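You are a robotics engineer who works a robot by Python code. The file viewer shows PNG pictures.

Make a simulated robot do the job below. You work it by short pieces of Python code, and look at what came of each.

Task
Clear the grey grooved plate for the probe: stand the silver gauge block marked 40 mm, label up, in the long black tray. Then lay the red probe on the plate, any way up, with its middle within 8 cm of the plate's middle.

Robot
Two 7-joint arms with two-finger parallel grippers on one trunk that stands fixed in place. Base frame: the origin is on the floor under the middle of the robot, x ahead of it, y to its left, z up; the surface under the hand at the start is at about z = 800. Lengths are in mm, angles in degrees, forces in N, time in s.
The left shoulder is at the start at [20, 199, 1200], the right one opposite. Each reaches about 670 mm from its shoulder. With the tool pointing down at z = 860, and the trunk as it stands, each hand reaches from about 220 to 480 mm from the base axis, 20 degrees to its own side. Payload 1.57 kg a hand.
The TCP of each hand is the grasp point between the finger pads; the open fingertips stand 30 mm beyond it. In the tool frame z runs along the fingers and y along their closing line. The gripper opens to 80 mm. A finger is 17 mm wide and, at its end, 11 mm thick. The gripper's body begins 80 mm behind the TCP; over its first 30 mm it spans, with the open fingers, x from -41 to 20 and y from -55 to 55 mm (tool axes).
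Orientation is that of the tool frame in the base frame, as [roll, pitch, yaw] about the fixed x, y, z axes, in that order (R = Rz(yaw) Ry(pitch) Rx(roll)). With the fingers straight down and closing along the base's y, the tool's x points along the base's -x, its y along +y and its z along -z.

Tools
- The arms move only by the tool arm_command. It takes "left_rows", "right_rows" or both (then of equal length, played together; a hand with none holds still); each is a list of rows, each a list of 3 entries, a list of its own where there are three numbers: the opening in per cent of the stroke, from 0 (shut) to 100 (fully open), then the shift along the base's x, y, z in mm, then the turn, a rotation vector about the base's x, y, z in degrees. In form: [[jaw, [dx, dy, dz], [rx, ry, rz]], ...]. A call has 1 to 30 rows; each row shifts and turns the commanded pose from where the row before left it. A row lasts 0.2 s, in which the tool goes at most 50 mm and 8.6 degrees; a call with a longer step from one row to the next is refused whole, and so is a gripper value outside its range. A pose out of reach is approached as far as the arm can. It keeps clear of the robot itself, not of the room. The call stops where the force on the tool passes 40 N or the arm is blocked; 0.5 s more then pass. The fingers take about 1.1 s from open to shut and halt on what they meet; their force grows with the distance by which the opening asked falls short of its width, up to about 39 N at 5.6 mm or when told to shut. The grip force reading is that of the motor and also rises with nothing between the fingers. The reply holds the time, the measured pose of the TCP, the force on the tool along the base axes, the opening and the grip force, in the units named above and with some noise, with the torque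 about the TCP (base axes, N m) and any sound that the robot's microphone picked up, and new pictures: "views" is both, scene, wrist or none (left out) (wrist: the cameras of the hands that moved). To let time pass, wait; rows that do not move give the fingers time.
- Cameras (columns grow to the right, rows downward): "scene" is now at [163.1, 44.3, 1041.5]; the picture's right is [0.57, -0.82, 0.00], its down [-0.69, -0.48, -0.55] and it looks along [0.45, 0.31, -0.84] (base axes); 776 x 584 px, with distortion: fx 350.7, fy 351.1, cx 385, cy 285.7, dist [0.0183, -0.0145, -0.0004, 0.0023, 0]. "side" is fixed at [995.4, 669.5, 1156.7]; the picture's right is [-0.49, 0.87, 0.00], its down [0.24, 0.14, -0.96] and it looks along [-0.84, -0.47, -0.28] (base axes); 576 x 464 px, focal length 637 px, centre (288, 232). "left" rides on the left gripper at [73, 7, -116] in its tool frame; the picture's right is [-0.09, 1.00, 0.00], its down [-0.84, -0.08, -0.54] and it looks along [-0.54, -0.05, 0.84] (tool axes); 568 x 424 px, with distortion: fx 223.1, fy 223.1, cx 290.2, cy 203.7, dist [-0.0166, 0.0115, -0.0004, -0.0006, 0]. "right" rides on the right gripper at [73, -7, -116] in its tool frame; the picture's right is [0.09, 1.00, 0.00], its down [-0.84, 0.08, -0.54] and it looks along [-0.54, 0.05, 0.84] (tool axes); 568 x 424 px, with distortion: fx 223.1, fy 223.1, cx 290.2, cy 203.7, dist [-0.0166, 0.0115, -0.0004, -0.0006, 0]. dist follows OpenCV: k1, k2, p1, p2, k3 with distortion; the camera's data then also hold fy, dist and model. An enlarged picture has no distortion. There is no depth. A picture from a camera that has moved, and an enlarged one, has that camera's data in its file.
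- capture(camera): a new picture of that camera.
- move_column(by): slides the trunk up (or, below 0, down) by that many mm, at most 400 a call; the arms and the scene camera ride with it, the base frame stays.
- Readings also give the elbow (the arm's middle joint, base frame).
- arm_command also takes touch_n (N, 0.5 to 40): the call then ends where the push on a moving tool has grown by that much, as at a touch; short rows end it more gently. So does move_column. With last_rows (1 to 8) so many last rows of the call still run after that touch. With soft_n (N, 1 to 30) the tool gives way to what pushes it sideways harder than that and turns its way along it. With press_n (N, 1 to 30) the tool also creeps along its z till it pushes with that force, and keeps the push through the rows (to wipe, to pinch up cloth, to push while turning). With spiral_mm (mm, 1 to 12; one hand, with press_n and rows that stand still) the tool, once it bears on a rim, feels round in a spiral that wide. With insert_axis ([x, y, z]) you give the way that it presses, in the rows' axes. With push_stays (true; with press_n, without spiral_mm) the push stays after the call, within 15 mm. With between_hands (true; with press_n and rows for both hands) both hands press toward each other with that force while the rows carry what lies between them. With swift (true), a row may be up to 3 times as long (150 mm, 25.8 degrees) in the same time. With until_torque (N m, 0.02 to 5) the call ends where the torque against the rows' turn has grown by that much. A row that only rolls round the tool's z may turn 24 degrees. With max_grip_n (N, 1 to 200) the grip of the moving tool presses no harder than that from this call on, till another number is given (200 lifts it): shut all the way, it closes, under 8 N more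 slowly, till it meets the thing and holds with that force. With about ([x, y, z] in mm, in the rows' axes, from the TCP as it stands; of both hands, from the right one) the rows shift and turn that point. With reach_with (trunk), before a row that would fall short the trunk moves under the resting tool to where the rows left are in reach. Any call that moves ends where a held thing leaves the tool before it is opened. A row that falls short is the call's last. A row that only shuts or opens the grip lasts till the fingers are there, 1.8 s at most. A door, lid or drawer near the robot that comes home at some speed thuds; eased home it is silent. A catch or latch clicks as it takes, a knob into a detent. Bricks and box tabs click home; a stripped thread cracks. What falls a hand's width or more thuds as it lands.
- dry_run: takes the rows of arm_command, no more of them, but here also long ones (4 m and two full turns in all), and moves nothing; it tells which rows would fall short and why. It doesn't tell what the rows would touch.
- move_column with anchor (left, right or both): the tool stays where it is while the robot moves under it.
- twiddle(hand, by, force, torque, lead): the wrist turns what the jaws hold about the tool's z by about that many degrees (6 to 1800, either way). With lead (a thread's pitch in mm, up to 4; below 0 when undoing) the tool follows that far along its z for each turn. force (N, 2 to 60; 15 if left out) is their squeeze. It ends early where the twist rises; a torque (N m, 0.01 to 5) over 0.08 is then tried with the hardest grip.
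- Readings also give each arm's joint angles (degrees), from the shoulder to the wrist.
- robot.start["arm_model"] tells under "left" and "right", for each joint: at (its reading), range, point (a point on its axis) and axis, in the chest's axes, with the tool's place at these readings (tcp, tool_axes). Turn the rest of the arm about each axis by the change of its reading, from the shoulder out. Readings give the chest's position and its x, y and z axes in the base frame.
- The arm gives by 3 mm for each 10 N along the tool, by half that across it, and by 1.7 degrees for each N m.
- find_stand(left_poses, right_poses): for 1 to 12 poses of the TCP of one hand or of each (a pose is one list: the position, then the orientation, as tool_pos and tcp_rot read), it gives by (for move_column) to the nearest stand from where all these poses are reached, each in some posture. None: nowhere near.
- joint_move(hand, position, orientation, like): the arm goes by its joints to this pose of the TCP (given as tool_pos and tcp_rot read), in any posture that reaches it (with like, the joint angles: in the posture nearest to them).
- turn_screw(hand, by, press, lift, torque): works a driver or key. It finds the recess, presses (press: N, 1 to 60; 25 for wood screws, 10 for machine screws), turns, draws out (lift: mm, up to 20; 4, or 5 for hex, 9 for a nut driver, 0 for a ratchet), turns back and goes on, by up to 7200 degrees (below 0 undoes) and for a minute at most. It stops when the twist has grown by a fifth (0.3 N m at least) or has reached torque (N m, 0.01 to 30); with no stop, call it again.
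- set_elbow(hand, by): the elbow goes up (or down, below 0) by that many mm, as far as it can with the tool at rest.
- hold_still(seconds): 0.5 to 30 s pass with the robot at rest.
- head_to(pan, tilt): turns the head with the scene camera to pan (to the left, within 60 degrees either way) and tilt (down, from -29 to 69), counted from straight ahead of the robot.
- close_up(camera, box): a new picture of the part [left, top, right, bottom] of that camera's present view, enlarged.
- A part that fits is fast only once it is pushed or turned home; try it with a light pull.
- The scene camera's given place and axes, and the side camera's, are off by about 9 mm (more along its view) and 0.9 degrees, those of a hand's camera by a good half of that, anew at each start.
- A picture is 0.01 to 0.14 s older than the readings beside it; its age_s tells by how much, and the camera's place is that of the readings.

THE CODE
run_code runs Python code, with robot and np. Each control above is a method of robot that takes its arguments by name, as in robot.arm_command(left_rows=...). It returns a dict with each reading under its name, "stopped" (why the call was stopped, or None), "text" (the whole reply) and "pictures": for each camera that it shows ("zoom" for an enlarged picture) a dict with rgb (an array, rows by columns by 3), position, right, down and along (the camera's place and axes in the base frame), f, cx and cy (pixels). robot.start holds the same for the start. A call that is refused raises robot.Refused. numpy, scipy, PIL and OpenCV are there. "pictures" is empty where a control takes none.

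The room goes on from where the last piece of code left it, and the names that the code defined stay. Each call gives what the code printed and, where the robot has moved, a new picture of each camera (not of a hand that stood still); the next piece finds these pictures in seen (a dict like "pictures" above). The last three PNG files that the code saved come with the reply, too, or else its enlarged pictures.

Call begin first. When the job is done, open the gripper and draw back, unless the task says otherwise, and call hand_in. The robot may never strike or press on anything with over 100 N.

Request:
begin()

```text
The code runs in /workdir/runs/start0.
clock: 0.0
left_tool_pos: [295.4, 344.8, 1010.4]
left_tcp_rot: [-179.9, 0.0, -179.9]
left_ft_force: [-0.7, 0.2, -0.1]
left_torque: [-0.02, -0.01, 0.01]
left_width: 80.1
left_finger_force: 0.1
left_joint angles: [39.3, 68.3, -22.5, 108.4, 79.2, -112.6, 27.6]
left_elbow: [102.2, 415.8, 1138.7]
right_tool_pos: [291.7, 50.1, 1057.3]
right_tcp_rot: [-180.0, 0.0, -180.0]
right_ft_force: [-0.2, -0.3, -0.1]
right_torque: [-0.03, -0.03, -0.03]
right_width: 80.2
right_finger_force: 0.0
right_joint angles: [86.3, -4.1, -70.0, 85.4, -95.7, 109.8, -92.2]
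right_elbow: [254.4, -157.5, 1192.0]
trunk travel left (down, up): [-575.0, 665.0]
chest position: [-0.9, -0.3, 1201.1]
chest axes: [[1.0, 0.0, 0.0], [0.0, 1.0, 0.0], [0.0, 0.0, 1.0]]
head pan, tilt: [35.0, 56.8]
at 0 s; pictures: scene, right, left, side
```

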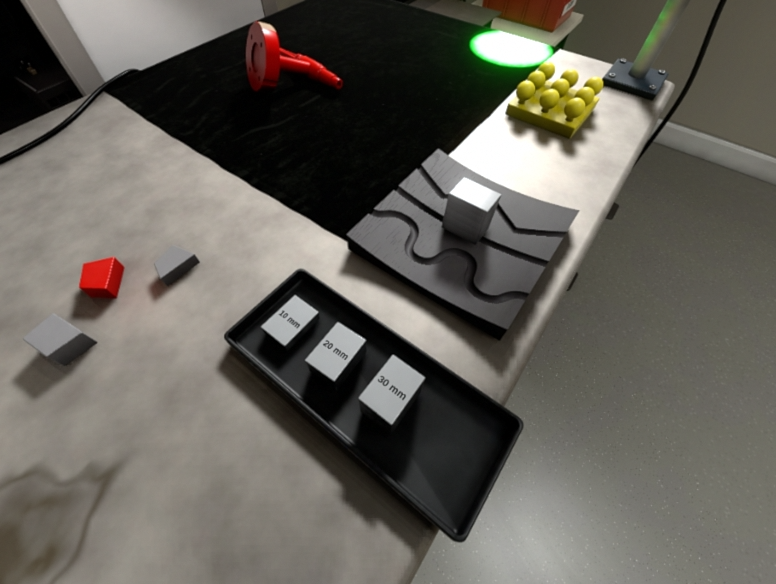

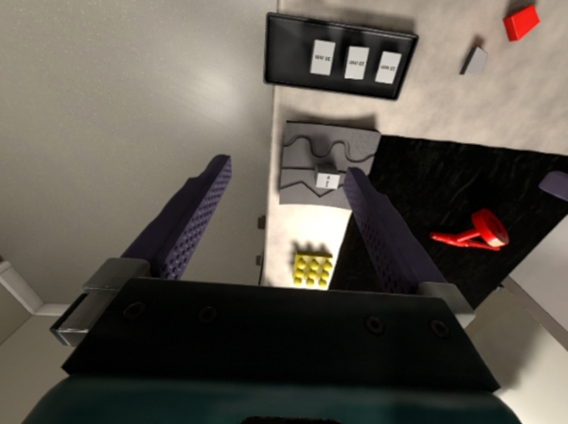

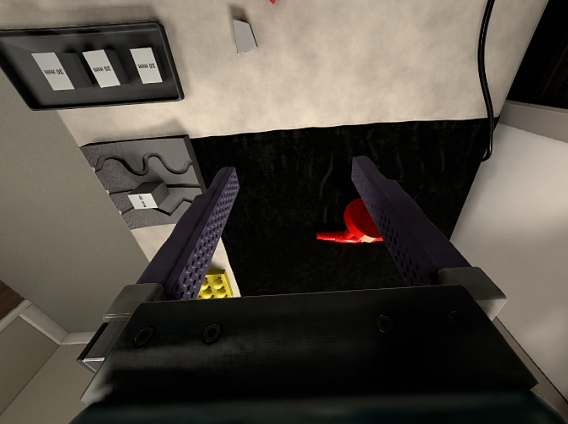

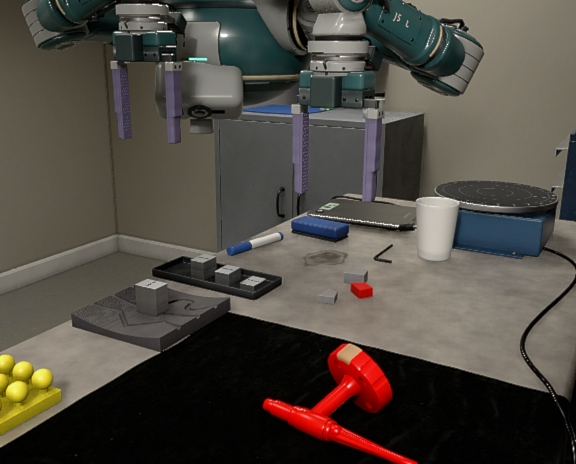

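```python
import numpy as np, cv2
from PIL import Image
print(robot.start.keys())
for k,p in robot.start['pictures'].items():
    print(k, {a:(b if a!='rgb' else b.shape) for a,b in p.items()})
print(robot.start['arm_model'])
r=robot.close_up(camera='scene', box=[330,130,600,345])
Image.fromarray(r['pictures']['zoom']['rgb']).save('a.png'); Z1=r['pictures']['zoom']
print({a:(b if a!='rgb' else b.shape) for a,b in Z1.items()})
r=robot.close_up(camera='scene', box=[220,0,380,120])
Image.fromarray(r['pictures']['zoom']['rgb']).save('b.png'); Z2=r['pictures']['zoom']
r=robot.close_up(camera='side', box=[240,320,440,464])
Image.fromarray(r['pictures']['zoom']['rgb']).save('c.png'); Z3=r['pictures']['zoom']
```

```text
dict_keys(['stopped', 'text', 'clock', 'left_tool_pos', 'left_tcp_rot', 'left_ft_force', 'left_torque', 'left_width', 'left_finger_force', 'left_joint angles', 'left_elbow', 'right_tool_pos', 'right_tcp_rot', 'right_ft_force', 'right_torque', 'right_width', 'right_finger_force', 'right_joint angles', 'right_elbow', 'trunk travel left (down, up)', 'chest position', 'chest axes', 'head pan, tilt', 'pictures', 'arm_model'])
scene {'position': array([ 163.1,   44.3, 1041.5]), 'right': array([ 0.574 , -0.8189,  0.    ]), 'down': array([-0.6853, -0.4803, -0.5475]), 'along': array([ 0.4483,  0.3142, -0.8368]), 'f': 350.7, 'cx': 385.0, 'cy': 285.7, 'fy': 351.1, 'dist': array([ 0.0183, -0.0145, -0.0004,  0.0023,  0.    ]), 'model': 'radial', 'age_s': 0.038, 'rgb': (584, 776, 3)}
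right {'position': array([ 217.2,   43.8, 1171.7]), 'right': array([-9.090e-02,  9.959e-01,  1.000e-04]), 'down': array([0.8377, 0.0764, 0.5408]), 'along': array([ 0.5385,  0.0492, -0.8411]), 'f': 223.1, 'cx': 290.2, 'cy': 203.7, 'fy': 223.1, 'dist': array([-0.0166,  0.0115, -0.0004, -0.0006,  0.    ]), 'model': 'radial', 'age_s': 0.024, 'rgb': (424, 568, 3)}
left {'position': array([ 222.6,  351.4, 1126.5]), 'right': array([9.170e-02, 9.958e-01, 3.000e-04]), 'down': array([ 0.8363, -0.0773,  0.5427]), 'along': array([ 0.5405, -0.0496, -0.8399]), 'f': 223.1, 'cx': 290.2, 'cy': 203.7, 'fy': 223.1, 'dist': array([-0.0166,  0.0115, -0.0004, -0.0006,  0.    ]), 'model': 'radial', 'age_s': 0.027, 'rgb': (424, 568, 3)}
side {'position': array([ 995.4,  669.5, 1156.7]), 'right': array([-0.4924,  0.8704,  0.    ]), 'down': array([ 0.2427,  0.1373, -0.9603]), 'along': array([-0.8359, -0.4728, -0.2788]), 'f': 637.4, 'cx': 288.0, 'cy': 232.0, 'age_s': 0.028, 'rgb': (464, 576, 3)}
{'left': {'at': [39.32, 68.31, -22.47, 108.37, 79.17, -112.65, 27.57], 'range': [[-66.0, 170.0], [-23.0, 147.0], [-147.0, 147.0], [2.0, 144.0], [-164.0, 164.0], [-115.0, 115.0], [-172.0, 172.0]], 'point': [[20.0, 137.8, 0.0], [20.0, 198.9, 0.0], [36.8, 265.6, -20.5], [100.6, 417.5, -60.3], [172.0, 409.3, -37.6], [294.9, 345.2, 20.2], [294.9, 345.2, -34.8]], 'axis': [[0.0, -1.0, 0.0], [0.7736, 0.0, 0.6336], [-0.2342, -0.9292, 0.2859], [0.2484, -0.3416, -0.9064], [-0.8182, 0.4269, -0.3851], [-0.4626, -0.8866, 0.0], [0.0, 0.0, 1.0]], 'slides': [False, False, False, False, False, False, False], 'tcp': [294.9, 345.2, -189.8], 'tool_axes': [[-1.0, -0.0003, 0.0], [-0.0003, 1.0, 0.0], [0.0, 0.0, -1.0]]}, 'right': {'at': [86.26, -4.08, -69.98, 85.37, -95.66, 109.85, -92.18], 'range': [[-66.0, 170.0], [-23.0, 147.0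], [-147.0, 147.0], [2.0, 144.0], [-164.0, 164.0], [-115.0, 115.0], [-172.0, 172.0]], 'point': [[20.0, -137.8, 0.0], [20.0, -198.9, 0.0], [91.4, -193.8, -4.7], [256.9, -157.4, -6.5], [285.6, -91.1, 15.0], [291.0, 50.0, 66.0], [291.0, 50.0, 11.0]], 'axis': [[0.0, -1.0, 0.0], [-0.0653, 0.0, -0.9979], [0.9953, 0.0711, -0.0651], [0.0857, -0.3414, 0.936], [0.0362, 0.9399, 0.3395], [-0.9993, 0.0385, 0.0001], [-0.0001, 0.0, -1.0]], 'slides': [False, False, False, False, False, False, False], 'tcp': [291.0, 50.0, -144.0], 'tool_axes': [[-1.0, 0.0004, 0.0001], [0.0004, 1.0, 0.0], [-0.0001, 0.0, -1.0]]}}
{'position': array([ 163.1,   44.3, 1041.5]), 'right': array([ 0.574 , -0.8189,  0.    ]), 'down': array([-0.6853, -0.4803, -0.5475]), 'along': array([ 0.4483,  0.3142, -0.8368]), 'f': 955.2, 'cx': 172.7, 'cy': 422.1, 'age_s': 0.038, 'rgb': (584, 776, 3)}
at 0 s; pictures: a.png, b.png, c.png
```

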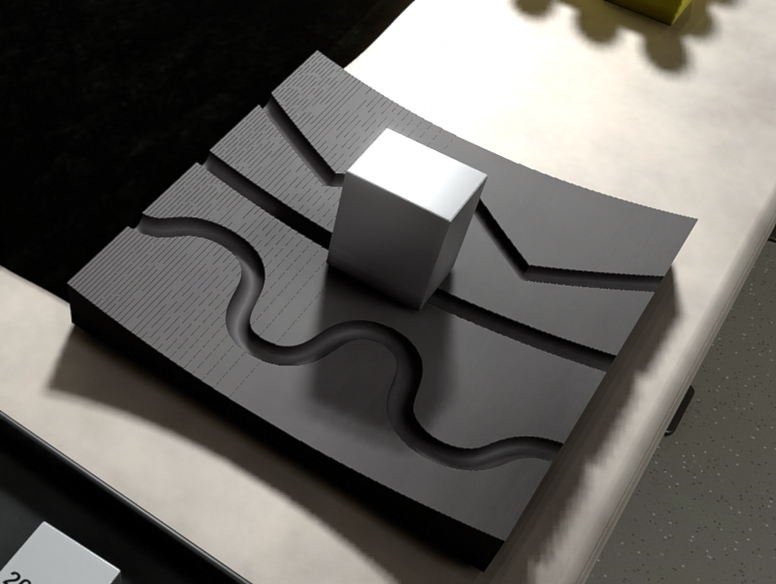

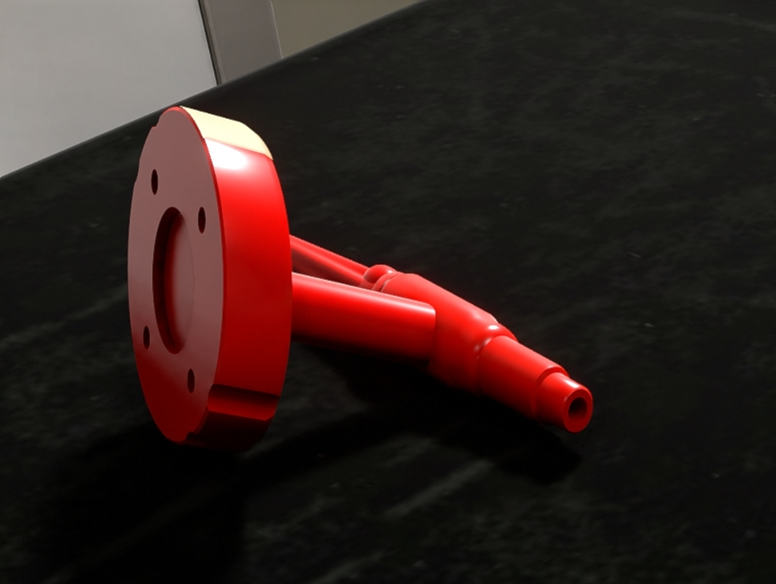

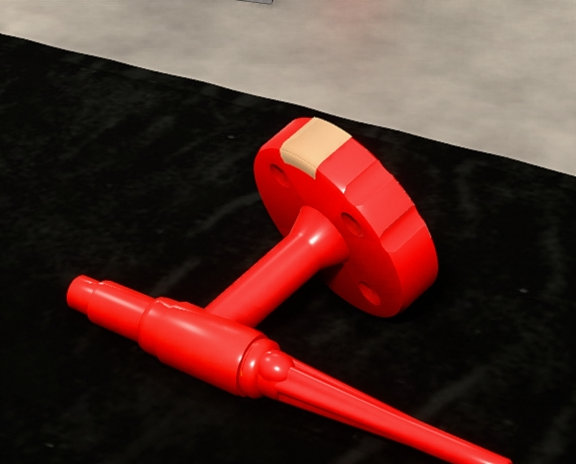

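```python
from scipy.spatial.transform import Rotation as Rot
def ray(p,u,v):
    fx=p['f']; fy=p.get('fy',fx)
    if 'dist' in p and p['dist'] is not None:
        K=np.array([[fx,0,p['cx']],[0,fy,p['cy']],[0,0,1.]])
        x,y=cv2.undistortPoints(np.array([[[u,v]]],float),K,np.array(p['dist'],float))[0,0]
    else:
        x=(u-p['cx'])/fx; y=(v-p['cy'])/fy
    d=x*np.array(p['right'])+y*np.array(p['down'])+np.array(p['along'])
    return np.array(p['position'],float), d/np.linalg.norm(d)
def onz(p,u,v,z):
    o,d=ray(p,u,v); return o+d*(z-o[2])/d[2]
def proj(p,X):
    X=np.atleast_2d(np.array(X,float))-p['position']
    c=np.stack([X@p['right'],X@p['down'],X@p['along']],1)
    fx=p['f']; fy=p.get('fy',fx)
    K=np.array([[fx,0,p['cx']],[0,fy,p['cy']],[0,0,1.]])
    D=np.array(p.get('dist',np.zeros(5)),float)
    return cv2.projectPoints(c,np.zeros(3),np.zeros(3),K,D)[0][:,0]
def tri(*obs):
    A=np.zeros((3,3));b=np.zeros(3);rs=[]
    for p,u,v in obs:
        o,d=ray(p,u,v);M=np.eye(3)-np.outer(d,d);A+=M;b+=M@o;rs.append((o,M))
    X=np.linalg.solve(A,b)
    return X,[round(float(np.linalg.norm(M@(X-o))),1) for o,M in rs]
def zoom(cam,box,name=None):
    r=robot.close_up(camera=cam,box=box); p=r['pictures']['zoom']
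    if name: Image.fromarray(p['rgb']).save(name)
    return p
np.set_printoptions(precision=1,suppress=True)
S0=robot.start['pictures']
ZR=zoom('right',[265,110,395,210],'a.png')
ZL=zoom('left',[70,125,220,240],'b.png')
ZS=zoom('side',[60,230,300,370],'c.png')
```

```text
at 0 s; pictures: a.png, b.png, c.png
```

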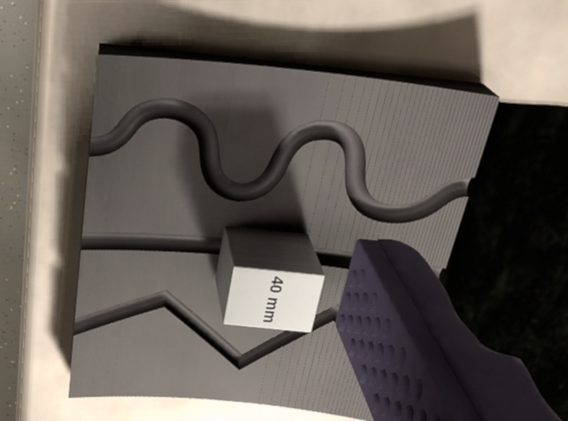

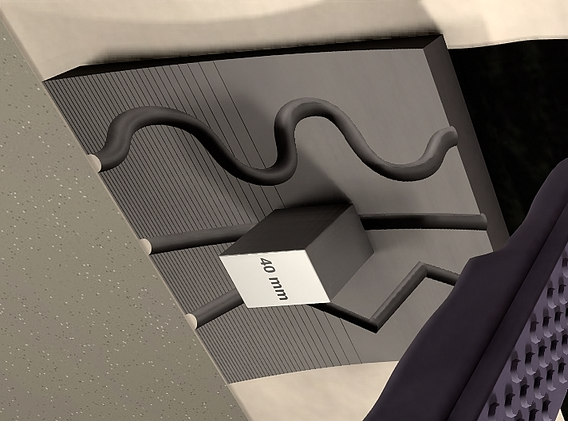

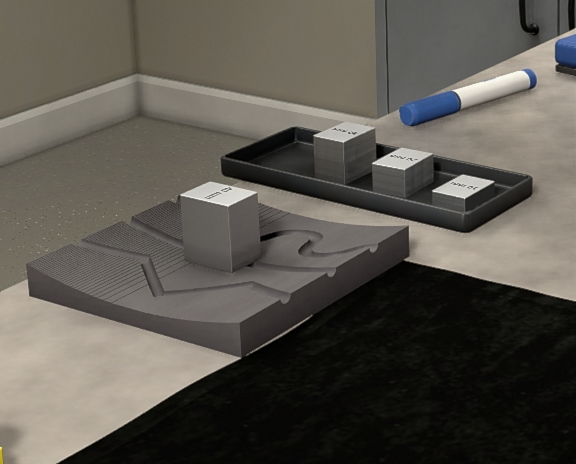

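```python
cR=[(233,265),(324,274),(311,332),(223,325)]
cL=[(219,256),(305,249),(330,302),(246,307)]
cS=[(449,221),(345,173),(387,128),(487,174)]
cD=[(212,181),(258,191),(229,206),(180,195)]
for i in range(4):
    print(tri((ZR,*cR[i]),(ZL,*cL[i])), tri((ZR,*cR[i]),(ZL,*cL[i]),(Z1,*cS[i]),(ZS,*cD[i])))
print('plate')
print(tri((ZR,98,54),(ZL,48,81),(Z1,505,541)))
print(tri((ZR,498,97),(ZL,424,48),(Z1,68,283),(ZS,409,226)))
print(tri((ZR,69,397),(ZL,228,383),(Z1,698,219),(ZS,27,264)))
print(tri((Z1,317,50),(ZS,241,323)))
print('tray')
for uv in [(302,268),(523,422),(461,541),(224,337)]:
    print(onz(S0['scene'],*uv,815))
print('30')
for uv in [(393,354),(425,376),(393,424),(359,399)]:
    print(onz(S0['scene'],*uv,832))
print('probe')
print(tri((Z2,577,410),(Z3,75,290)))
print(tri((Z2,225,130),(Z3,316,143)))
print(tri((Z2,378,272),(Z3,276,365)))
```

```text
(array([363.4, 101.5, 848.7]), [1.1, 1.1]) (array([366.5,  96.3, 846.7]), [6.4, 2.3, 4.0, 4.4])
(array([363.8, 136.5, 848.5]), [0.9, 0.9]) (array([367. , 130.9, 846.7]), [6.8, 3.2, 4.9, 4.8])
(array([388.6, 136.5, 849.2]), [0.9, 0.9]) (array([392.3, 130.8, 846.4]), [7.1, 2.6, 5.3, 4.3])
(array([388. , 101.4, 849.7]), [0.5, 0.5]) (array([391.9,  95.7, 846.4]), [6.8, 1.9, 3.8, 4.9])
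plate
(array([300. ,  41.2, 815.7]), [3.9, 1.7, 5.4])
(array([303.4, 189.9, 815.9]), [6.5, 4.9, 6.2, 4.7])
(array([452.8,  37.1, 813.8]), [7.0, 1.2, 3.8, 5.5])
(array([452.9, 182.1, 815.4]), [1.2, 1.2])
tray
[260.2 193.3 815. ]
[251.2   3.  815. ]
[177.   6. 815.]
[184.  197.5 815. ]
30
[236.   89.2 832. ]
[235.5  65.3 832. ]
[201.3  65.6 832. ]
[201.3  89.8 832. ]
probe
(array([505.9, 362.2, 805.3]), [4.1, 4.1])
(array([472.9, 438.2, 865. ]), [5.6, 5.6])
(array([523.3, 448.7, 811.7]), [4.8, 4.8])
at 0 s; pictures: none, as the robot has not moved
```

```python
def Rof(rpy): return Rot.from_euler('xyz',rpy,degrees=True)
def down(yaw): # fingers down, yaw=0 -> start orientation
    return Rot.from_euler('z',yaw,degrees=True)*Rof([180,0,180])
def rpy(R): return [float(a) for a in R.as_euler('xyz',degrees=True)]
for name,pos,yaw in [('g0',[378,116,858],0),('g90',[378,116,858],90),('g-90',[378,116,858],-90),('p0',[218,36,852],0),('p90',[218,36,852],90),('p-90',[218,36,852],-90),('p180',[218,36,852],180)]:
    for h in ['right','left']:
        r=robot.find_stand(**{h+'_poses':[[pos,rpy(down(yaw))]]}) if False else None
        try:
            r=robot.find_stand(**{h+'_poses':[list(map(float,pos))+rpy(down(yaw))]})
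            print(name,h,r['text'])
        except Exception as e:
            print(name,h,'ERR',e)
r=robot.head_to(pan=60,tilt=35); H1=r['pictures']['scene']; Image.fromarray(H1['rgb']).save('a.png')
r=robot.head_to(pan=0,tilt=60); H2=r['pictures']['scene']; Image.fromarray(H2['rgb']).save('b.png')
print(r['text'])
```

```text
g0 right by: None
g0 left by: -100.0
g90 right by: None
g90 left by: -100.0
g-90 right by: None
g-90 left by: -100.0
p0 right by: 100.0
p0 left by: 100.0
p90 right by: 100.0
p90 left by: 100.0
p-90 right by: 100.0
p-90 left by: 100.0
p180 right by: -200.0
p180 left by: 100.0
clock: 3.0
left_tool_pos: [295.4, 344.8, 1010.4]
left_tcp_rot: [-179.9, 0.0, -179.9]
left_ft_force: [0.4, 0.2, -1.1]
left_torque: [0.02, 0.03, 0.03]
left_width: 80.1
left_finger_force: 0.0
left_joint angles: [39.3, 68.3, -22.5, 108.4, 79.2, -112.6, 27.6]
left_elbow: [99.0, 419.9, 1138.5]
right_tool_pos: [291.7, 50.1, 1057.3]
right_tcp_rot: [-180.0, 0.0, -180.0]
right_ft_force: [-0.3, 1.0, -0.2]
right_torque: [0.01, 0.0, 0.03]
right_width: 80.2
right_finger_force: 0.1
right_joint angles: [86.3, -4.1, -70.0, 85.4, -95.7, 109.8, -92.2]
right_elbow: [254.4, -157.5, 1192.0]
trunk travel left (down, up): [-575.0, 665.0]
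chest position: [-0.9, -0.3, 1201.1]
chest axes: [[1.0, 0.0, 0.0], [0.0, 1.0, 0.0], [0.0, 0.0, 1.0]]
head pan, tilt: [0.0, 60.0]
at 3 s; pictures: scene, side, a.png, b.png
```

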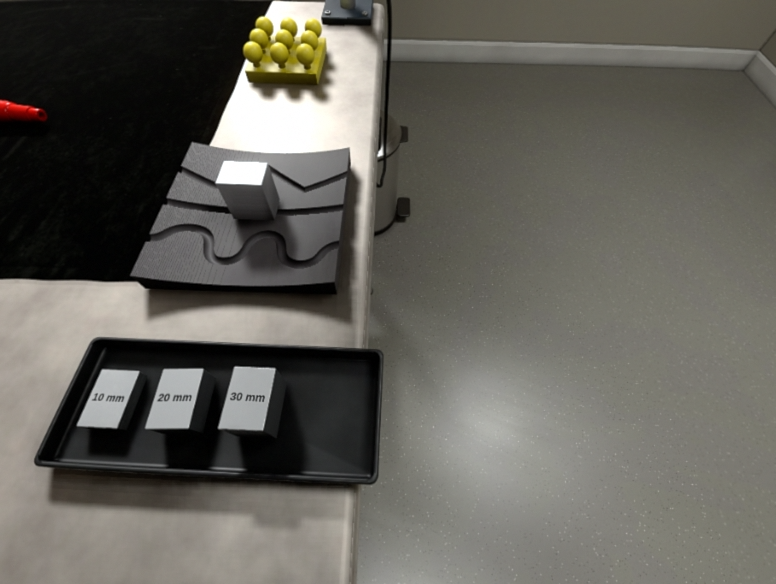

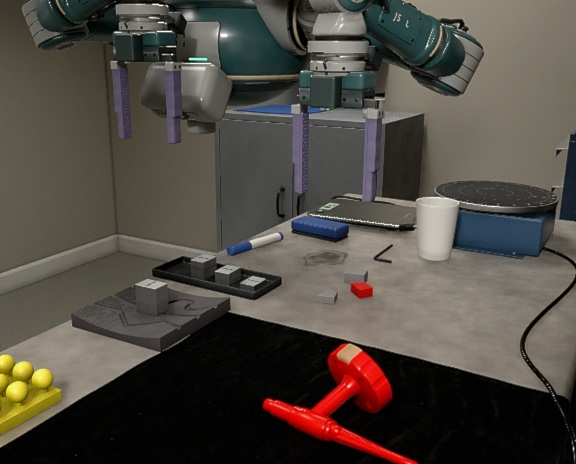

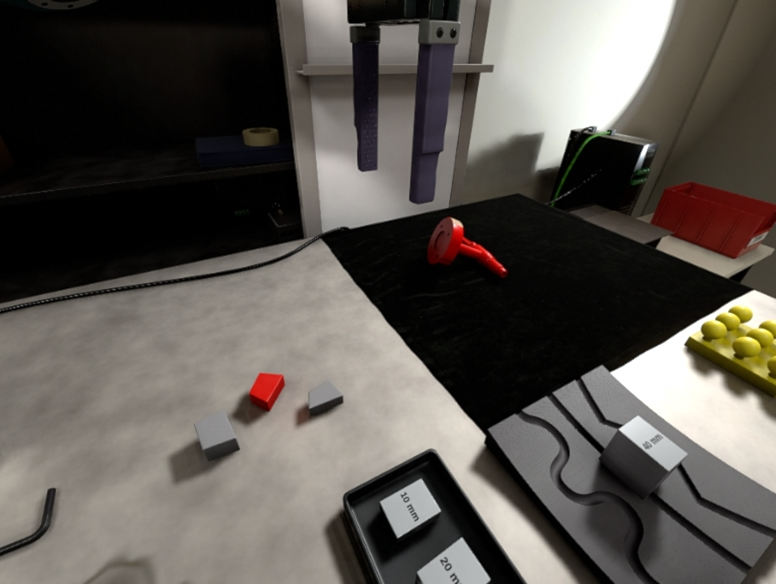

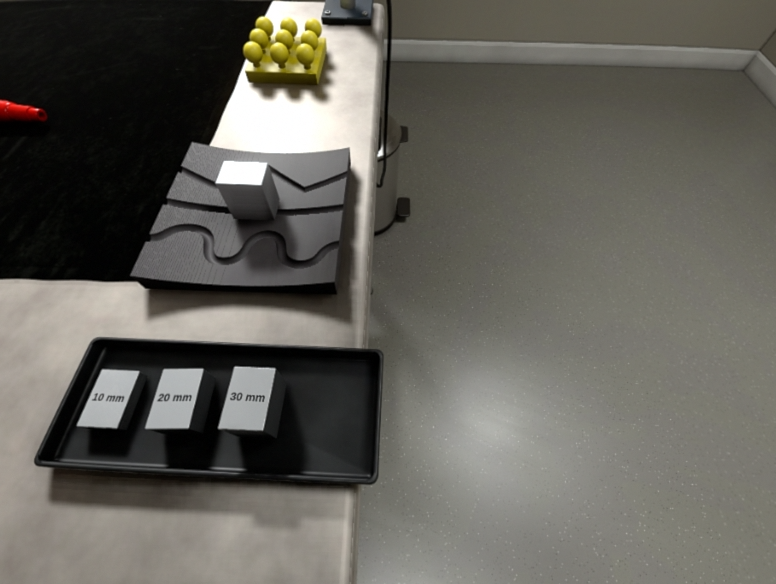

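```python
from scipy.optimize import least_squares
AM=robot.start['arm_model']
def fk(h,q,chest=np.array([0,0,1201.])):
    m=AM[h]; R=np.eye(3); t=np.zeros(3); pts=[]
    for i in range(7):
        a=np.array(m['axis'][i]); a=a/np.linalg.norm(a); p=np.array(m['point'][i])
        pts.append(R@p+t+chest)
        Ri=Rot.from_rotvec(a*np.radians(q[i]-m['at'][i])).as_matrix()
        t=R@(p-Ri@p)+t; R=R@Ri
    return R@np.array(m['tcp'])+t+chest, R@np.array(m['tool_axes']).T, np.array(pts)
def ik(h,pos,R,q0,cz=1201.,w=0.02):
    lo,hi=np.array(AM[h]['range']).T
    def f(q):
        p,Rm,_=fk(h,q,np.array([0,0,cz]))
        return np.r_[p-pos, 200*Rot.from_matrix(Rm@R.as_matrix().T).as_rotvec(), w*(q-q0)]
    s=least_squares(f,np.clip(q0,lo+2.1,hi-2.1),bounds=(lo+2,hi-2))
    return s.x, np.linalg.norm(s.fun[:6])
q0=np.array(AM['left']['at'])
for cz in [1300,1250,1200,1150,1100]:
    for name,pos,yaw in [('g0',[378,116,858],0),('g90',[378,116,858],90),('g-90',[378,116,858],-90),('p0',[218,38,852],0),('p90',[218,38,852],90),('p-90',[218,38,852],-90)]:
        q,e=ik('left',np.array(pos),down(yaw),q0,cz)
        print(cz,name,q,round(e,1),fk('left',q,np.array([0,0,cz]))[2][3])
sd=S0['side']
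for n,uv,z in [('eraser',(320,236),800),('marker',(232,251),805),('marker2',(280,236),805),('cup',(434,258),800),('turntable',(520,258),800),('tt2',(457,248),800),('scale',(310,214),810),('scale2',(410,229),805),('corner',(345,195),800),('allen',(385,258),800)]:
    print(n,onz(sd,*uv,z))
```

```text
1300 g0 [ 42.6  10.2 -55.4  53.5  40.2 -77.9  33.9] 0.0 [ 192.8  220.1 1133.8]
1300 g90 [ 37.8   6.1 -41.7  53.5  28.4 -81.7 118.2] 0.0 [ 182.5  206.9 1122.6]
1300 g-90 [ 46.7  12.5 -66.   53.5  48.9 -74.4 -52.4] 0.0 [ 201.1  227.4 1144.1]
1300 p0 [ 19.4  13.4 -64.3  95.3  23.2 -91.8  63.5] 0.0 [ 109.8  231.6 1079.1]
1300 p90 [  5.8   4.  -45.8  95.3   6.9 -96.5 136.3] 0.0 [  62.2  196.7 1063.1]
1300 p-90 [ 31.9  17.3 -80.1  95.3  34.4 -85.3 -14.7] 0.0 [ 148.4  245.4 1101.8]
1250 g0 [ 44.1  15.2 -54.   68.4  42.3 -89.1  39. ] 0.0 [ 195.5  241.1 1090.9]
1250 g90 [ 37.7   9.2 -39.1  68.4  29.1 -94.5 121.5] 0.0 [ 182.   221.  1073.4]
1250 g-90 [ 49.5  18.2 -64.9  68.4  51.1 -84.4 -46.5] 0.0 [ 205.6  251.3 1106. ]
1250 p0 [  22.9   14.8  -63.5  106.7   27.7 -102.8   67.7] 0.0 [ 123.   237.4 1035.9]
1250 p90 [   7.6    4.   -45.6  106.7    8.6 -109.   138. ] 0.0 [  69.7  196.8 1014.5]
1250 p-90 [ 36.   19.2 -78.3 106.7  39.2 -94.9 -10.3] 0.0 [ 162.   253.2 1063.5]
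1200 g0 [ 47.5  17.9 -52.3  78.1  45.9 -98.5  42.9] 0.0 [ 203.2  252.8 1053.5]
1200 g90 [  40.1   10.7  -37.1   78.1   31.4 -105.3  124.2] 0.0 [ 189.3  227.8 1031.4]
1200 g-90 [ 53.2  21.4 -62.7  78.1  54.4 -93.1 -42.6] 0.0 [ 212.4  264.5 1071.2]
1200 p0 [  27.8   14.4  -62.1  115.6   34.1 -113.    72.9] 0.0 [141.7 236.1 995.7]
1200 p90 [  27.8   14.4  -62.1  115.6   34.1 -113.   162.9] 0.0 [141.6 236.1 995.7]
1200 p-90 [  40.9   19.3  -75.4  115.6   45.8 -103.8   -5.5] 0.0 [ 178.1  254.  1027.2]
1150 g0 [  52.2   19.2  -50.5   84.3   50.3 -106.7   46.3] 0.0 [ 213.9  258.4 1020.4]
1150 g90 [  46.1   13.3  -38.9   84.3   38.8 -113.   129.5] 0.0 [ 204.6  237.8 1000.5]
1150 g-90 [  57.8   22.8  -60.1   84.3   58.5 -101.1  -39.6] 0.0 [ 221.   270.9 1039. ]
1150 p0 [  45.2   17.4  -70.2  121.8   53.4 -113.    89. ] 0.0 [193.3 247.  990.1]
1150 p90 [  39.3   18.2  -64.1  121.    49.6 -113.   170. ] 15.3 [177.5 251.3 975.7]
1150 p-90 [  46.4   17.8  -71.3  121.8   54.3 -111.9   -0.1] 0.0 [196.2 248.6 993.8]
1100 g0 [  59.    20.1  -50.2   87.5   56.9 -113.    50.1] 0.0 [227.1 262.1 994.9]
1100 g90 [  59.    20.1  -50.2   87.5   56.9 -113.   140.1] 0.0 [227.1 262.1 994.9]
1100 g-90 [  63.2   23.   -57.2   87.5   63.1 -108.4  -37.1] 0.0 [ 230.6  272.  1009.4]
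1100 p0 [  58.6   17.3  -71.4  125.4   68.9 -113.    98.9] 0.0 [225.7 246.3 984.4]
1100 p90 [  48.4   20.4  -61.   122.5   63.4 -113.   170. ] 36.5 [201.9 260.8 955.1]
1100 p-90 [  58.6   17.3  -71.4  125.4   68.9 -113.     8.9] 0.0 [225.7 246.3 984.4]
eraser [-80.5 133.2 800. ]
marker [ 96.9  45.8 805. ]
marker2 [-27.2  73.3 805. ]
cup [-57.7 369.  800. ]
turntable [-132.3  500.8  800. ]
tt2 [-135.5  388.6  800. ]
scale [-188.9   54.2  810. ]
scale2 [-198.8  276.   805. ]
corner [-434.3   25.1  800. ]
allen [-15.3 294.  800. ]
at 3 s; pictures: none, as the robot has not moved
```

```python
ST=dict(robot.start)
CMD={'left':[np.array([295.,345.,1011.]),down(0)],'right':[np.array([291.,50.,1057.]),down(0)]}
JAW={'left':100,'right':100}
def upd(r):
    global ST
    for k,v in r.items():
        if k not in('pictures',): ST[k]=v
def pose(h): return np.array(ST[h+'_tool_pos'],float), Rof(ST[h+'_tcp_rot'])
def mkrows(p0,R0,p1,R1,jaw,step=30,astep=6,n=None):
    d=np.array(p1,float)-p0; rv=np.degrees((R1*R0.inv()).as_rotvec())
    if n is None: n=int(max(1,np.ceil(np.linalg.norm(d)/step),np.ceil(np.linalg.norm(rv)/astep)))
    return [[float(jaw),[float(x) for x in d/n],[float(x) for x in rv/n]] for _ in range(n)]
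def show(r,h):
    print('stopped:',r['stopped'],'| pos',np.array(r[h+'_tool_pos']),'rot',np.array(r[h+'_tcp_rot']),'F',np.array(r[h+'_ft_force']),'T',r[h+'_torque'],'w',r[h+'_width'],'grip',r[h+'_finger_force'])
    print('   q',r[h+'_joint angles'],'elbow',r[h+'_elbow'],'chest',r['chest position'])
    for line in r['text'].split('\n'):
        k=line.split(':')[0]
        if not (k.startswith('left_') or k.startswith('right_') or k in('clock','trunk travel left (down, up)','chest position','chest axes','head pan, tilt')): print('   >>',line)
def go(h,p1,R1=None,jaw=None,step=30,astep=6,quiet=False,**kw):
    p0,R0=pose(h)
    if R1 is None: R1=R0
    if jaw is not None: JAW[h]=jaw
    rows=mkrows(p0,R0,p1,R1,JAW[h],step,astep)
    r=None
    for i in range(0,len(rows),30):
        r=robot.arm_command(**{h+'_rows':rows[i:i+30]},**kw); upd(r)
        if r['stopped']: break
    if not quiet or r['stopped']: show(r,h)
    return r
def dry(h,wps,step=60,astep=15):
    p0,R0=pose(h); rows=[]
    for p1,R1 in wps:
        rows+=mkrows(p0,R0,p1,R1,JAW[h],step,astep); p0,R0=np.array(p1,float),R1
    r=robot.dry_run(**{h+'_rows':rows}); print(len(rows),'rows:',r['text']); return r
upd(r)
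dry('right',[([280,-200,1057],down(0))])
go('right',[280,-200,1057],down(0))
dry('left',[([378,116,960],down(0)),([378,116,858],down(0))])
dry('left',[([378,116,960],down(-90)),([378,116,858],down(-90)),([378,116,910],down(-90)),([218,38,910],down(-90)),([218,38,852],down(-90))])
dry('left',[([378,116,960],down(0)),([378,116,858],down(0)),([378,116,910],down(0)),([218,38,910],down(-90)),([218,38,852],down(-90))])
```

```text
5 rows: right hand would fall short: row 4, 5 (row 4: the arm would meet the robot's body; short by 31.0 mm and 0.0 degrees; the last pose is in reach with the trunk moved by 50.0 mm; with reach_with the robot looks for a place from which the rows are in reach)
stopped: None | pos [ 283.5 -108.9 1056.8] rot [ 179.9    0.  -180. ] F [-0.7  0.1 -0.3] T [-0.01, -0.02, -0.03] w 80.2 grip 0.1
   q [82.3, 32.7, -64.0, 117.0, -85.9, 112.2, -96.4] elbow [235.4, -308.3, 1182.1] chest [-0.0, -1.0, 1198.8]
   >> right hand out of reach, approached as far as the arm can: row 6 (row 6: the arm would meet the robot's body; short by 9.0 mm and 0.0 degrees)
   >> right joints allow a turn about the tool's z of: [0.0, -70.0]
7 rows: every row is in reach
14 rows: left hand would fall short: row 13, 14 (row 13: the arm would meet the robot's body; short by 4.0 mm and 0.0 degrees; the last pose is in reach with the trunk moved by 50.0 mm; with reach_with the robot looks for a place from which the rows are in reach)
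15 rows: left hand would fall short: row 15 (row 15: the arm would meet the robot's body; short by 52.0 mm and 1.0 degrees; the last pose is in reach with the trunk moved by 50.0 mm; with reach_with the robot looks for a place from which the rows are in reach)
at 5 s; pictures: scene, right, side
```

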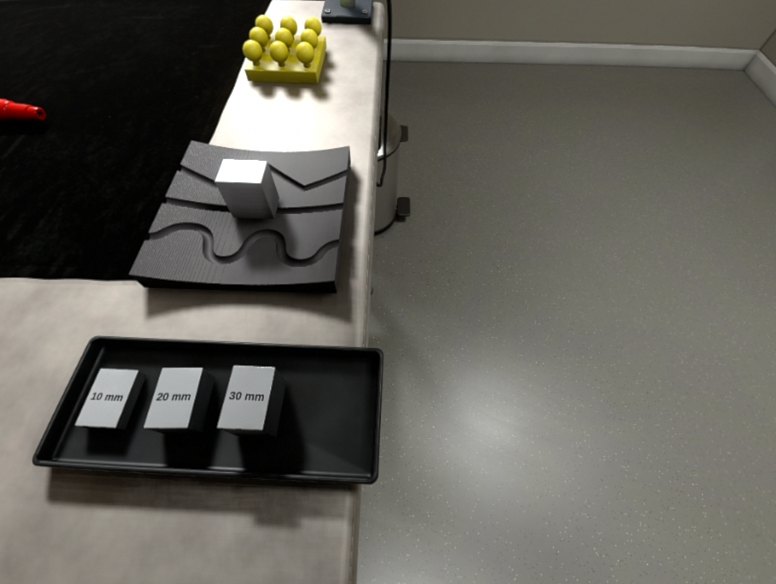

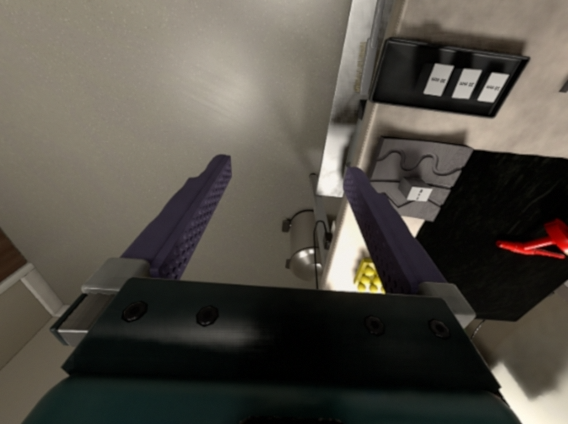

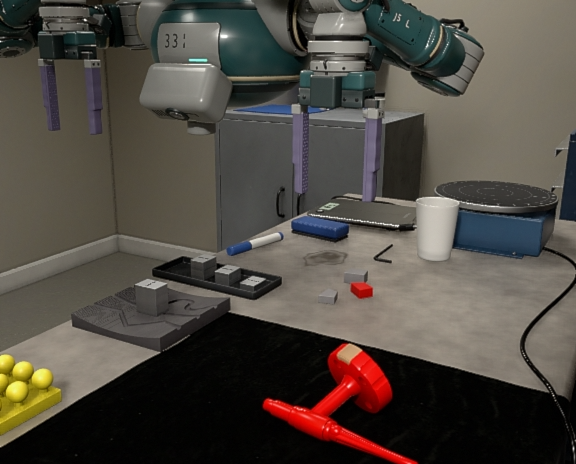

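```python
r=dry('right',[([360,-150,1057],down(0)),([360,-280,1057],down(0))])
if 'every row' in r['text']:
    go('right',[360,-150,1057],down(0)); go('right',[360,-280,1057],down(0))
r=robot.move_column(by=80); upd(r); show(r,'left')
dry('left',[([378,116,960],down(0)),([378,116,858],down(0)),([378,116,910],down(0)),([218,38,910],down(-90)),([218,38,852],down(-90))])
dry('left',[([378,116,960],down(90)),([378,116,858],down(90)),([378,116,910],down(90)),([218,38,910],down(0)),([218,38,852],down(0))])
dry('left',[([378,116,960],down(0)),([378,116,858],down(0)),([378,116,910],down(0)),([218,38,910],down(90)),([218,38,852],down(90))])
```

```text
5 rows: every row is in reach
stopped: None | pos [ 358.7 -148.6 1056.4] rot [-179.9   -0.2  179.9] F [-0.5  0.6  0.5] T [-0.04, 0.01, -0.03] w 80.2 grip 0.0
   q [92.6, 36.3, -78.4, 94.7, -86.6, 103.0, -121.0] elbow [227.6, -317.9, 1215.7] chest [-0.1, 1.1, 1200.6]
   >> right joints allow a turn about the tool's z of: [40.0, -50.0]
stopped: None | pos [ 363.1 -279.5 1057.6] rot [ 179.9    0.  -179.9] F [0.  0.  0.1] T [-0.02, 0.0, 0.03] w 80.2 grip 0.0
   q [91.3, 56.3, -76.5, 91.9, -88.7, 104.5, -144.1] elbow [173.9, -385.1, 1210.0] chest [-0.0, 1.2, 1200.6]
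   >> right joints allow a turn about the tool's z of: [310.0, -20.0]
stopped: None | pos [ 295.3  344.8 1088.6] rot [-179.9    0.  -179.9] F [ 0.6 -0.1  0.1] T [0.0, 0.02, 0.0] w 80.1 grip 0.0
   q [38.8, 68.1, -22.2, 108.4, 78.9, -112.5, 27.5] elbow [103.2, 414.3, 1219.0] chest [0.6, -0.5, 1280.8]
15 rows: every row is in reach
16 rows: every row is in reach
15 rows: every row is in reach
at 9 s; pictures: scene, right, left, side
```

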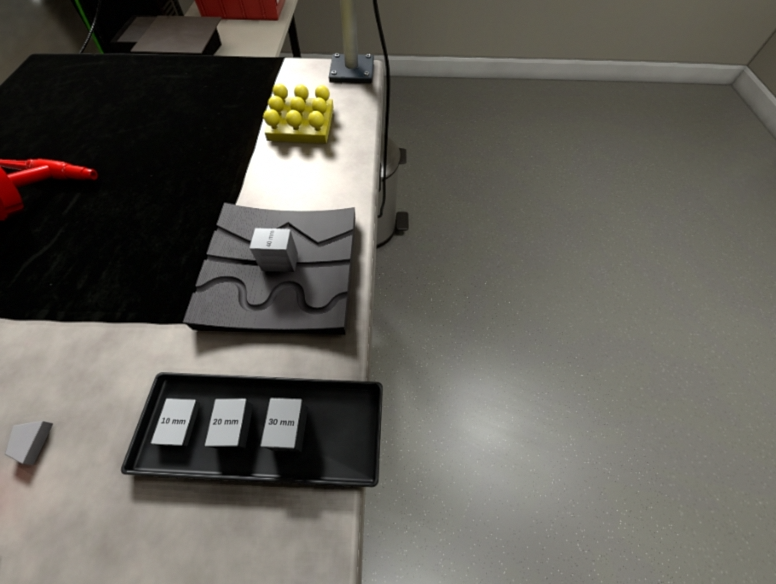

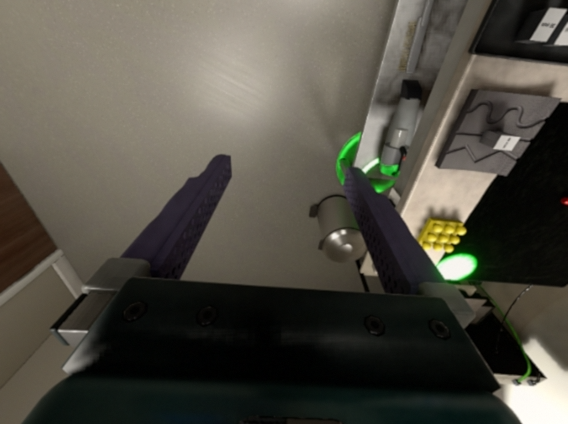

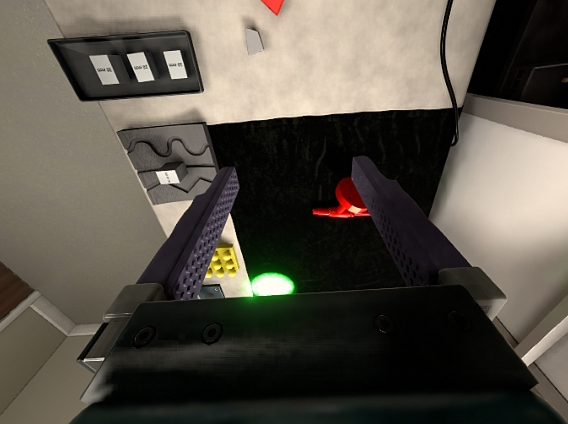

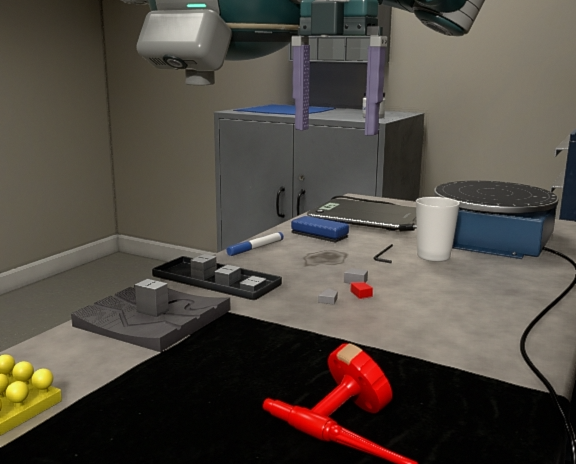

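```python
SA=seen
r=robot.head_to(pan=15,tilt=5); upd(r); H3=r['pictures']['scene']; Image.fromarray(H3['rgb']).save('a.png')
r=robot.head_to(pan=10,tilt=58); upd(r); H4=r['pictures']['scene']
```

```text
at 12 s; pictures: scene, side, a.png
```

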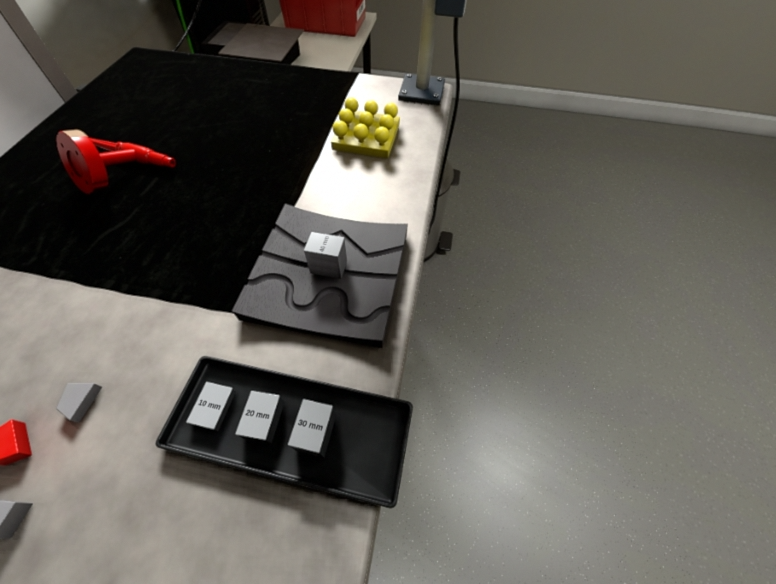

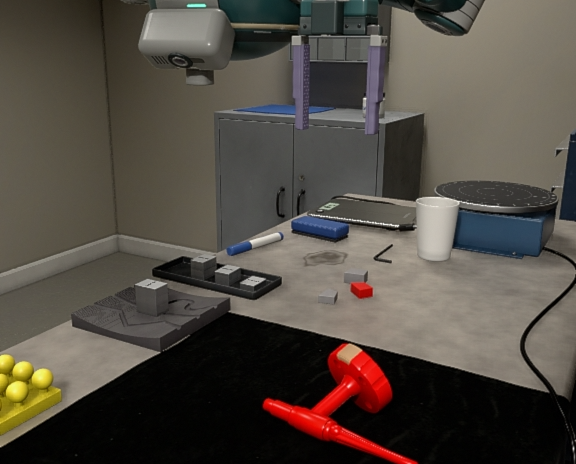

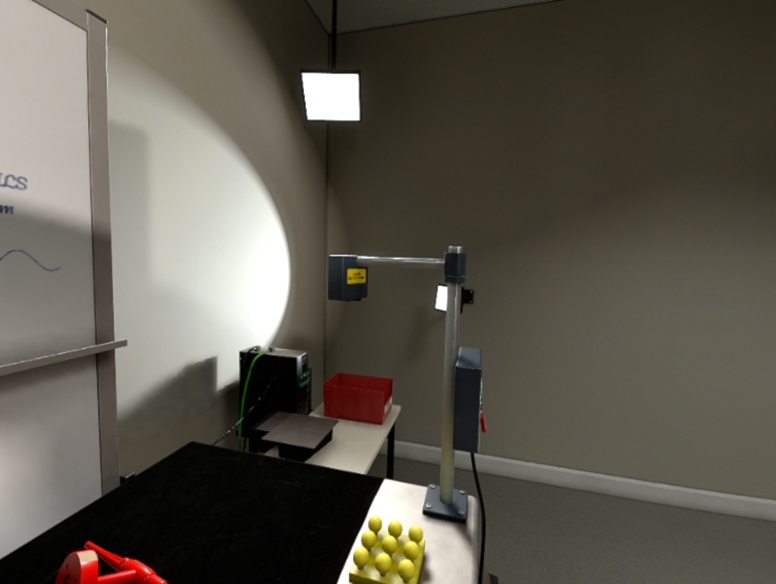

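```python
r=robot.head_to(pan=15,tilt=5); upd(r)
zoom('scene',[310,235,400,310],'a.png')
print(onz(H4,422,88,800), onz(SA['left'],273,285,800), onz(S0['scene'],512,47,800))
r=robot.head_to(pan=10,tilt=58); upd(r)
go('left',[378,116,960],down(0))
ZA=zoom('left',[200,100,380,235],'b.png')
```

```text
[761.1  54.6 800. ] [751.3 254.1 800. ] [739.4 222.4 800. ]
stopped: None | pos [375.7 115.5 960. ] rot [ 180.    -0.1 -179.9] F [ 0.   0.4 -0.6] T [0.0, -0.01, -0.02] w 80.1 grip 0.0
   q [55.9, 22.7, -63.5, 81.5, 57.3, -95.7, 49.8] elbow [215.8, 268.6, 1163.9] chest [-0.0, 0.4, 1281.1]
   >> left joints allow a turn about the tool's z of: [230.0, -150.0]
at 18 s; pictures: scene, left, side, a.png, b.png
```

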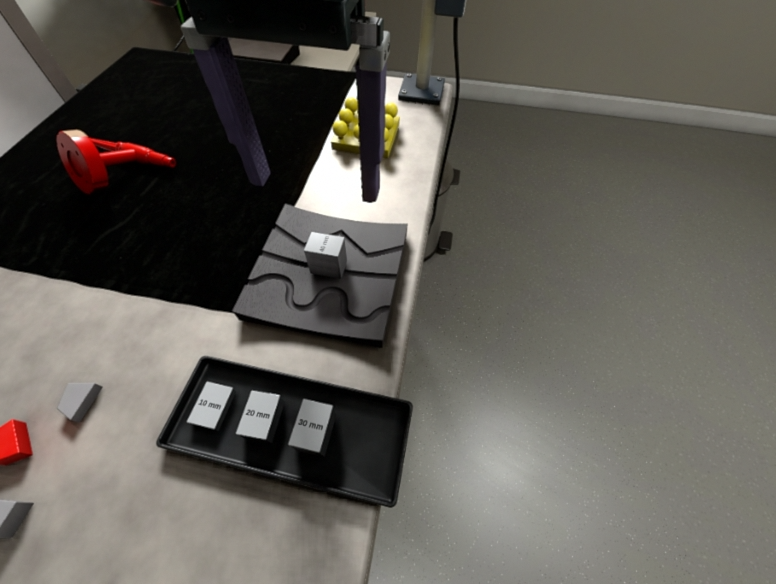

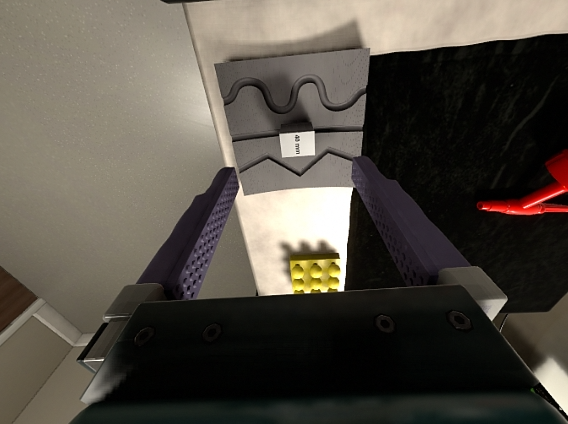

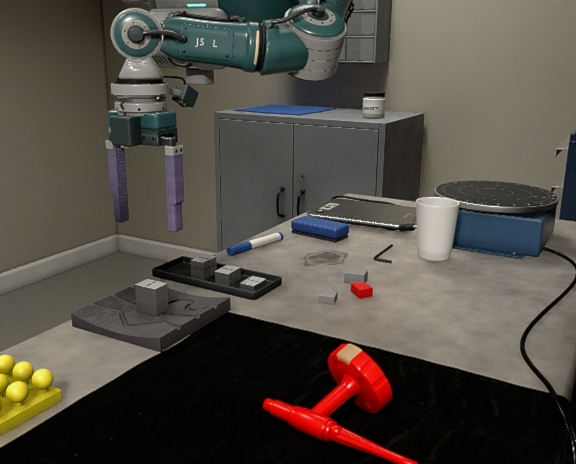

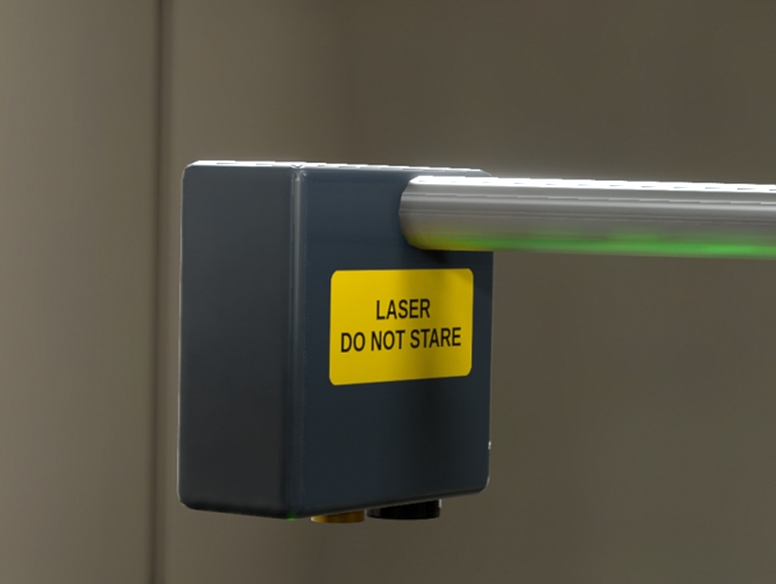

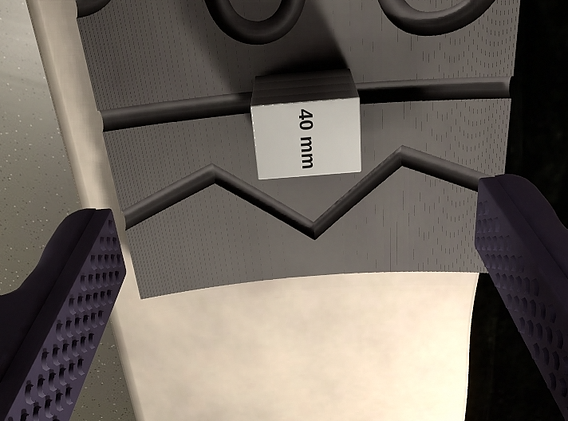

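```python
cA=[(251,105),(360,97),(361,174),(259,180)]
for i in range(4):
    print(tri((ZA,*cA[i]),(ZL,*cL[i])), tri((ZA,*cA[i]),(ZR,*cR[i])), onz(ZA,*cA[i],848))
p,R=pose('left')
# predicted finger tip inner corners
for y in (-40,40):
    for x in (-8.5,0,8.5):
        X=p+R.apply([x,y,30]); print(y,x,proj(ZA,X),proj(seen['scene'],X),proj(seen['side'],X))
zoom('side',[90,130,210,250],'a.png')
```

```text
(array([361.5, 107.1, 855.3]), [0.2, 0.2]) (array([368.8, 104.9, 831.9]), [1.0, 1.0]) [363.7 106.6 848. ]
(array([362.1, 141.3, 854.9]), [0.5, 0.5]) (array([370.5, 142.8, 829. ]), [1.3, 1.3]) [364.4 142.  848. ]
(array([387. , 140.7, 855. ]), [0.8, 0.8]) (array([399. , 143. , 826.9]), [0.5, 0.5]) [390.5 141.5 848. ]
(array([385.6, 106.7, 855.9]), [0.7, 0.7]) (array([396.1, 104.8, 831.9]), [0.7, 0.7]) [389.4 106.3 848. ]
-40 -8.5 [[121.4 294.1]] [[353.1 180.1]] [[126.9 222.9]]
-40 0 [[113.5 263.2]] [[350.7 187.6]] [[131.3 221.5]]
-40 8.5 [[105.1 230.7]] [[348.2 195.3]] [[135.7 220. ]]
40 -8.5 [[451.9 266.4]] [[256.7 168.4]] [[173.8 231. ]]
40 0 [[453.2 234. ]] [[252.8 175.5]] [[178.1 229.4]]
40 8.5 [[454.7 199.7]] [[248.8 182.7]] [[182.2 227.9]]
at 18 s; pictures: a.png
```

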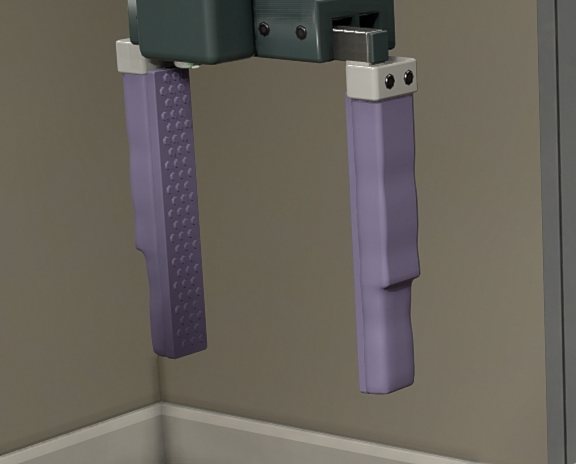

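```python
CAL=[]
def zoom_at(cam,X,half=60,name=None):
    p=robot.capture(camera=cam)['pictures'][cam]
    u,v=proj(p,X)[0]; Hh,W=p['rgb'].shape[:2]
    hw=half; hh=half*Hh/W
    u=np.clip(u,hw,W-hw); v=np.clip(v,hh,Hh-hh)
    return zoom(cam,[int(u-hw),int(v-hh),int(u+hw),int(v+hh)],name)
PA=pose('left')
B=np.array([376,122,850.])
go('left',[378,120,930],down(-80)); robot.hold_still(seconds=0.5); r=robot.capture(camera='left'); upd(r); PB=pose('left'); ZB=zoom_at('left',B,70,'a.png')
go('left',[378,120,930],down(0),quiet=True)
go('left',[378,120,930],down(80)); robot.hold_still(seconds=0.5); r=robot.capture(camera='left'); upd(r); PC=pose('left'); ZC=zoom_at('left',B,70,'b.png')
go('left',[376,120,900],down(0)); robot.hold_still(seconds=0.5); r=robot.capture(camera='left'); upd(r); PD=pose('left'); ZD=zoom_at('left',B,90,'c.png')
```

```text
stopped: None | pos [379.4 120.  931.6] rot [180.   -0.1  99.9] F [0.4 0.5 0.4] T [-0.01, -0.01, 0.01] w 80.1 grip 0.0
   q [59.3, 23.7, -74.2, 76.4, 62.3, -85.9, -30.3] elbow [219.7, 270.4, 1171.6] chest [-0.0, 0.4, 1281.1]
   >> left joints allow a turn about the tool's z of: [140.0, -250.0]
stopped: None | pos [377.1 120.7 931.1] rot [-179.8    0.   -99.7] F [ 0.4 -0.4 -0.1] T [-0.02, 0.04, -0.02] w 80.1 grip 0.0
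   q [46.2, 18.4, -51.9, 78.1, 44.9, -97.3, 122.4] elbow [199.9, 255.5, 1127.0] chest [-0.1, 0.4, 1279.4]
   >> left joints allow a turn about the tool's z of: [300.0, -90.0]
stopped: None | pos [376.6 119.  898.3] rot [179.8  -0.1 179.8] F [ 0.4 -0.3 -0.2] T [-0.04, 0.04, -0.01] w 80.1 grip 0.1
   q [51.4, 20.4, -67.1, 71.7, 53.8, -85.2, 45.3] elbow [207.9, 262.3, 1140.6] chest [-0.4, 0.5, 1280.3]
   >> left joints allow a turn about the tool's z of: [220.0, -170.0]
at 32 s; pictures: scene, left, side, a.png, b.png, c.png
```

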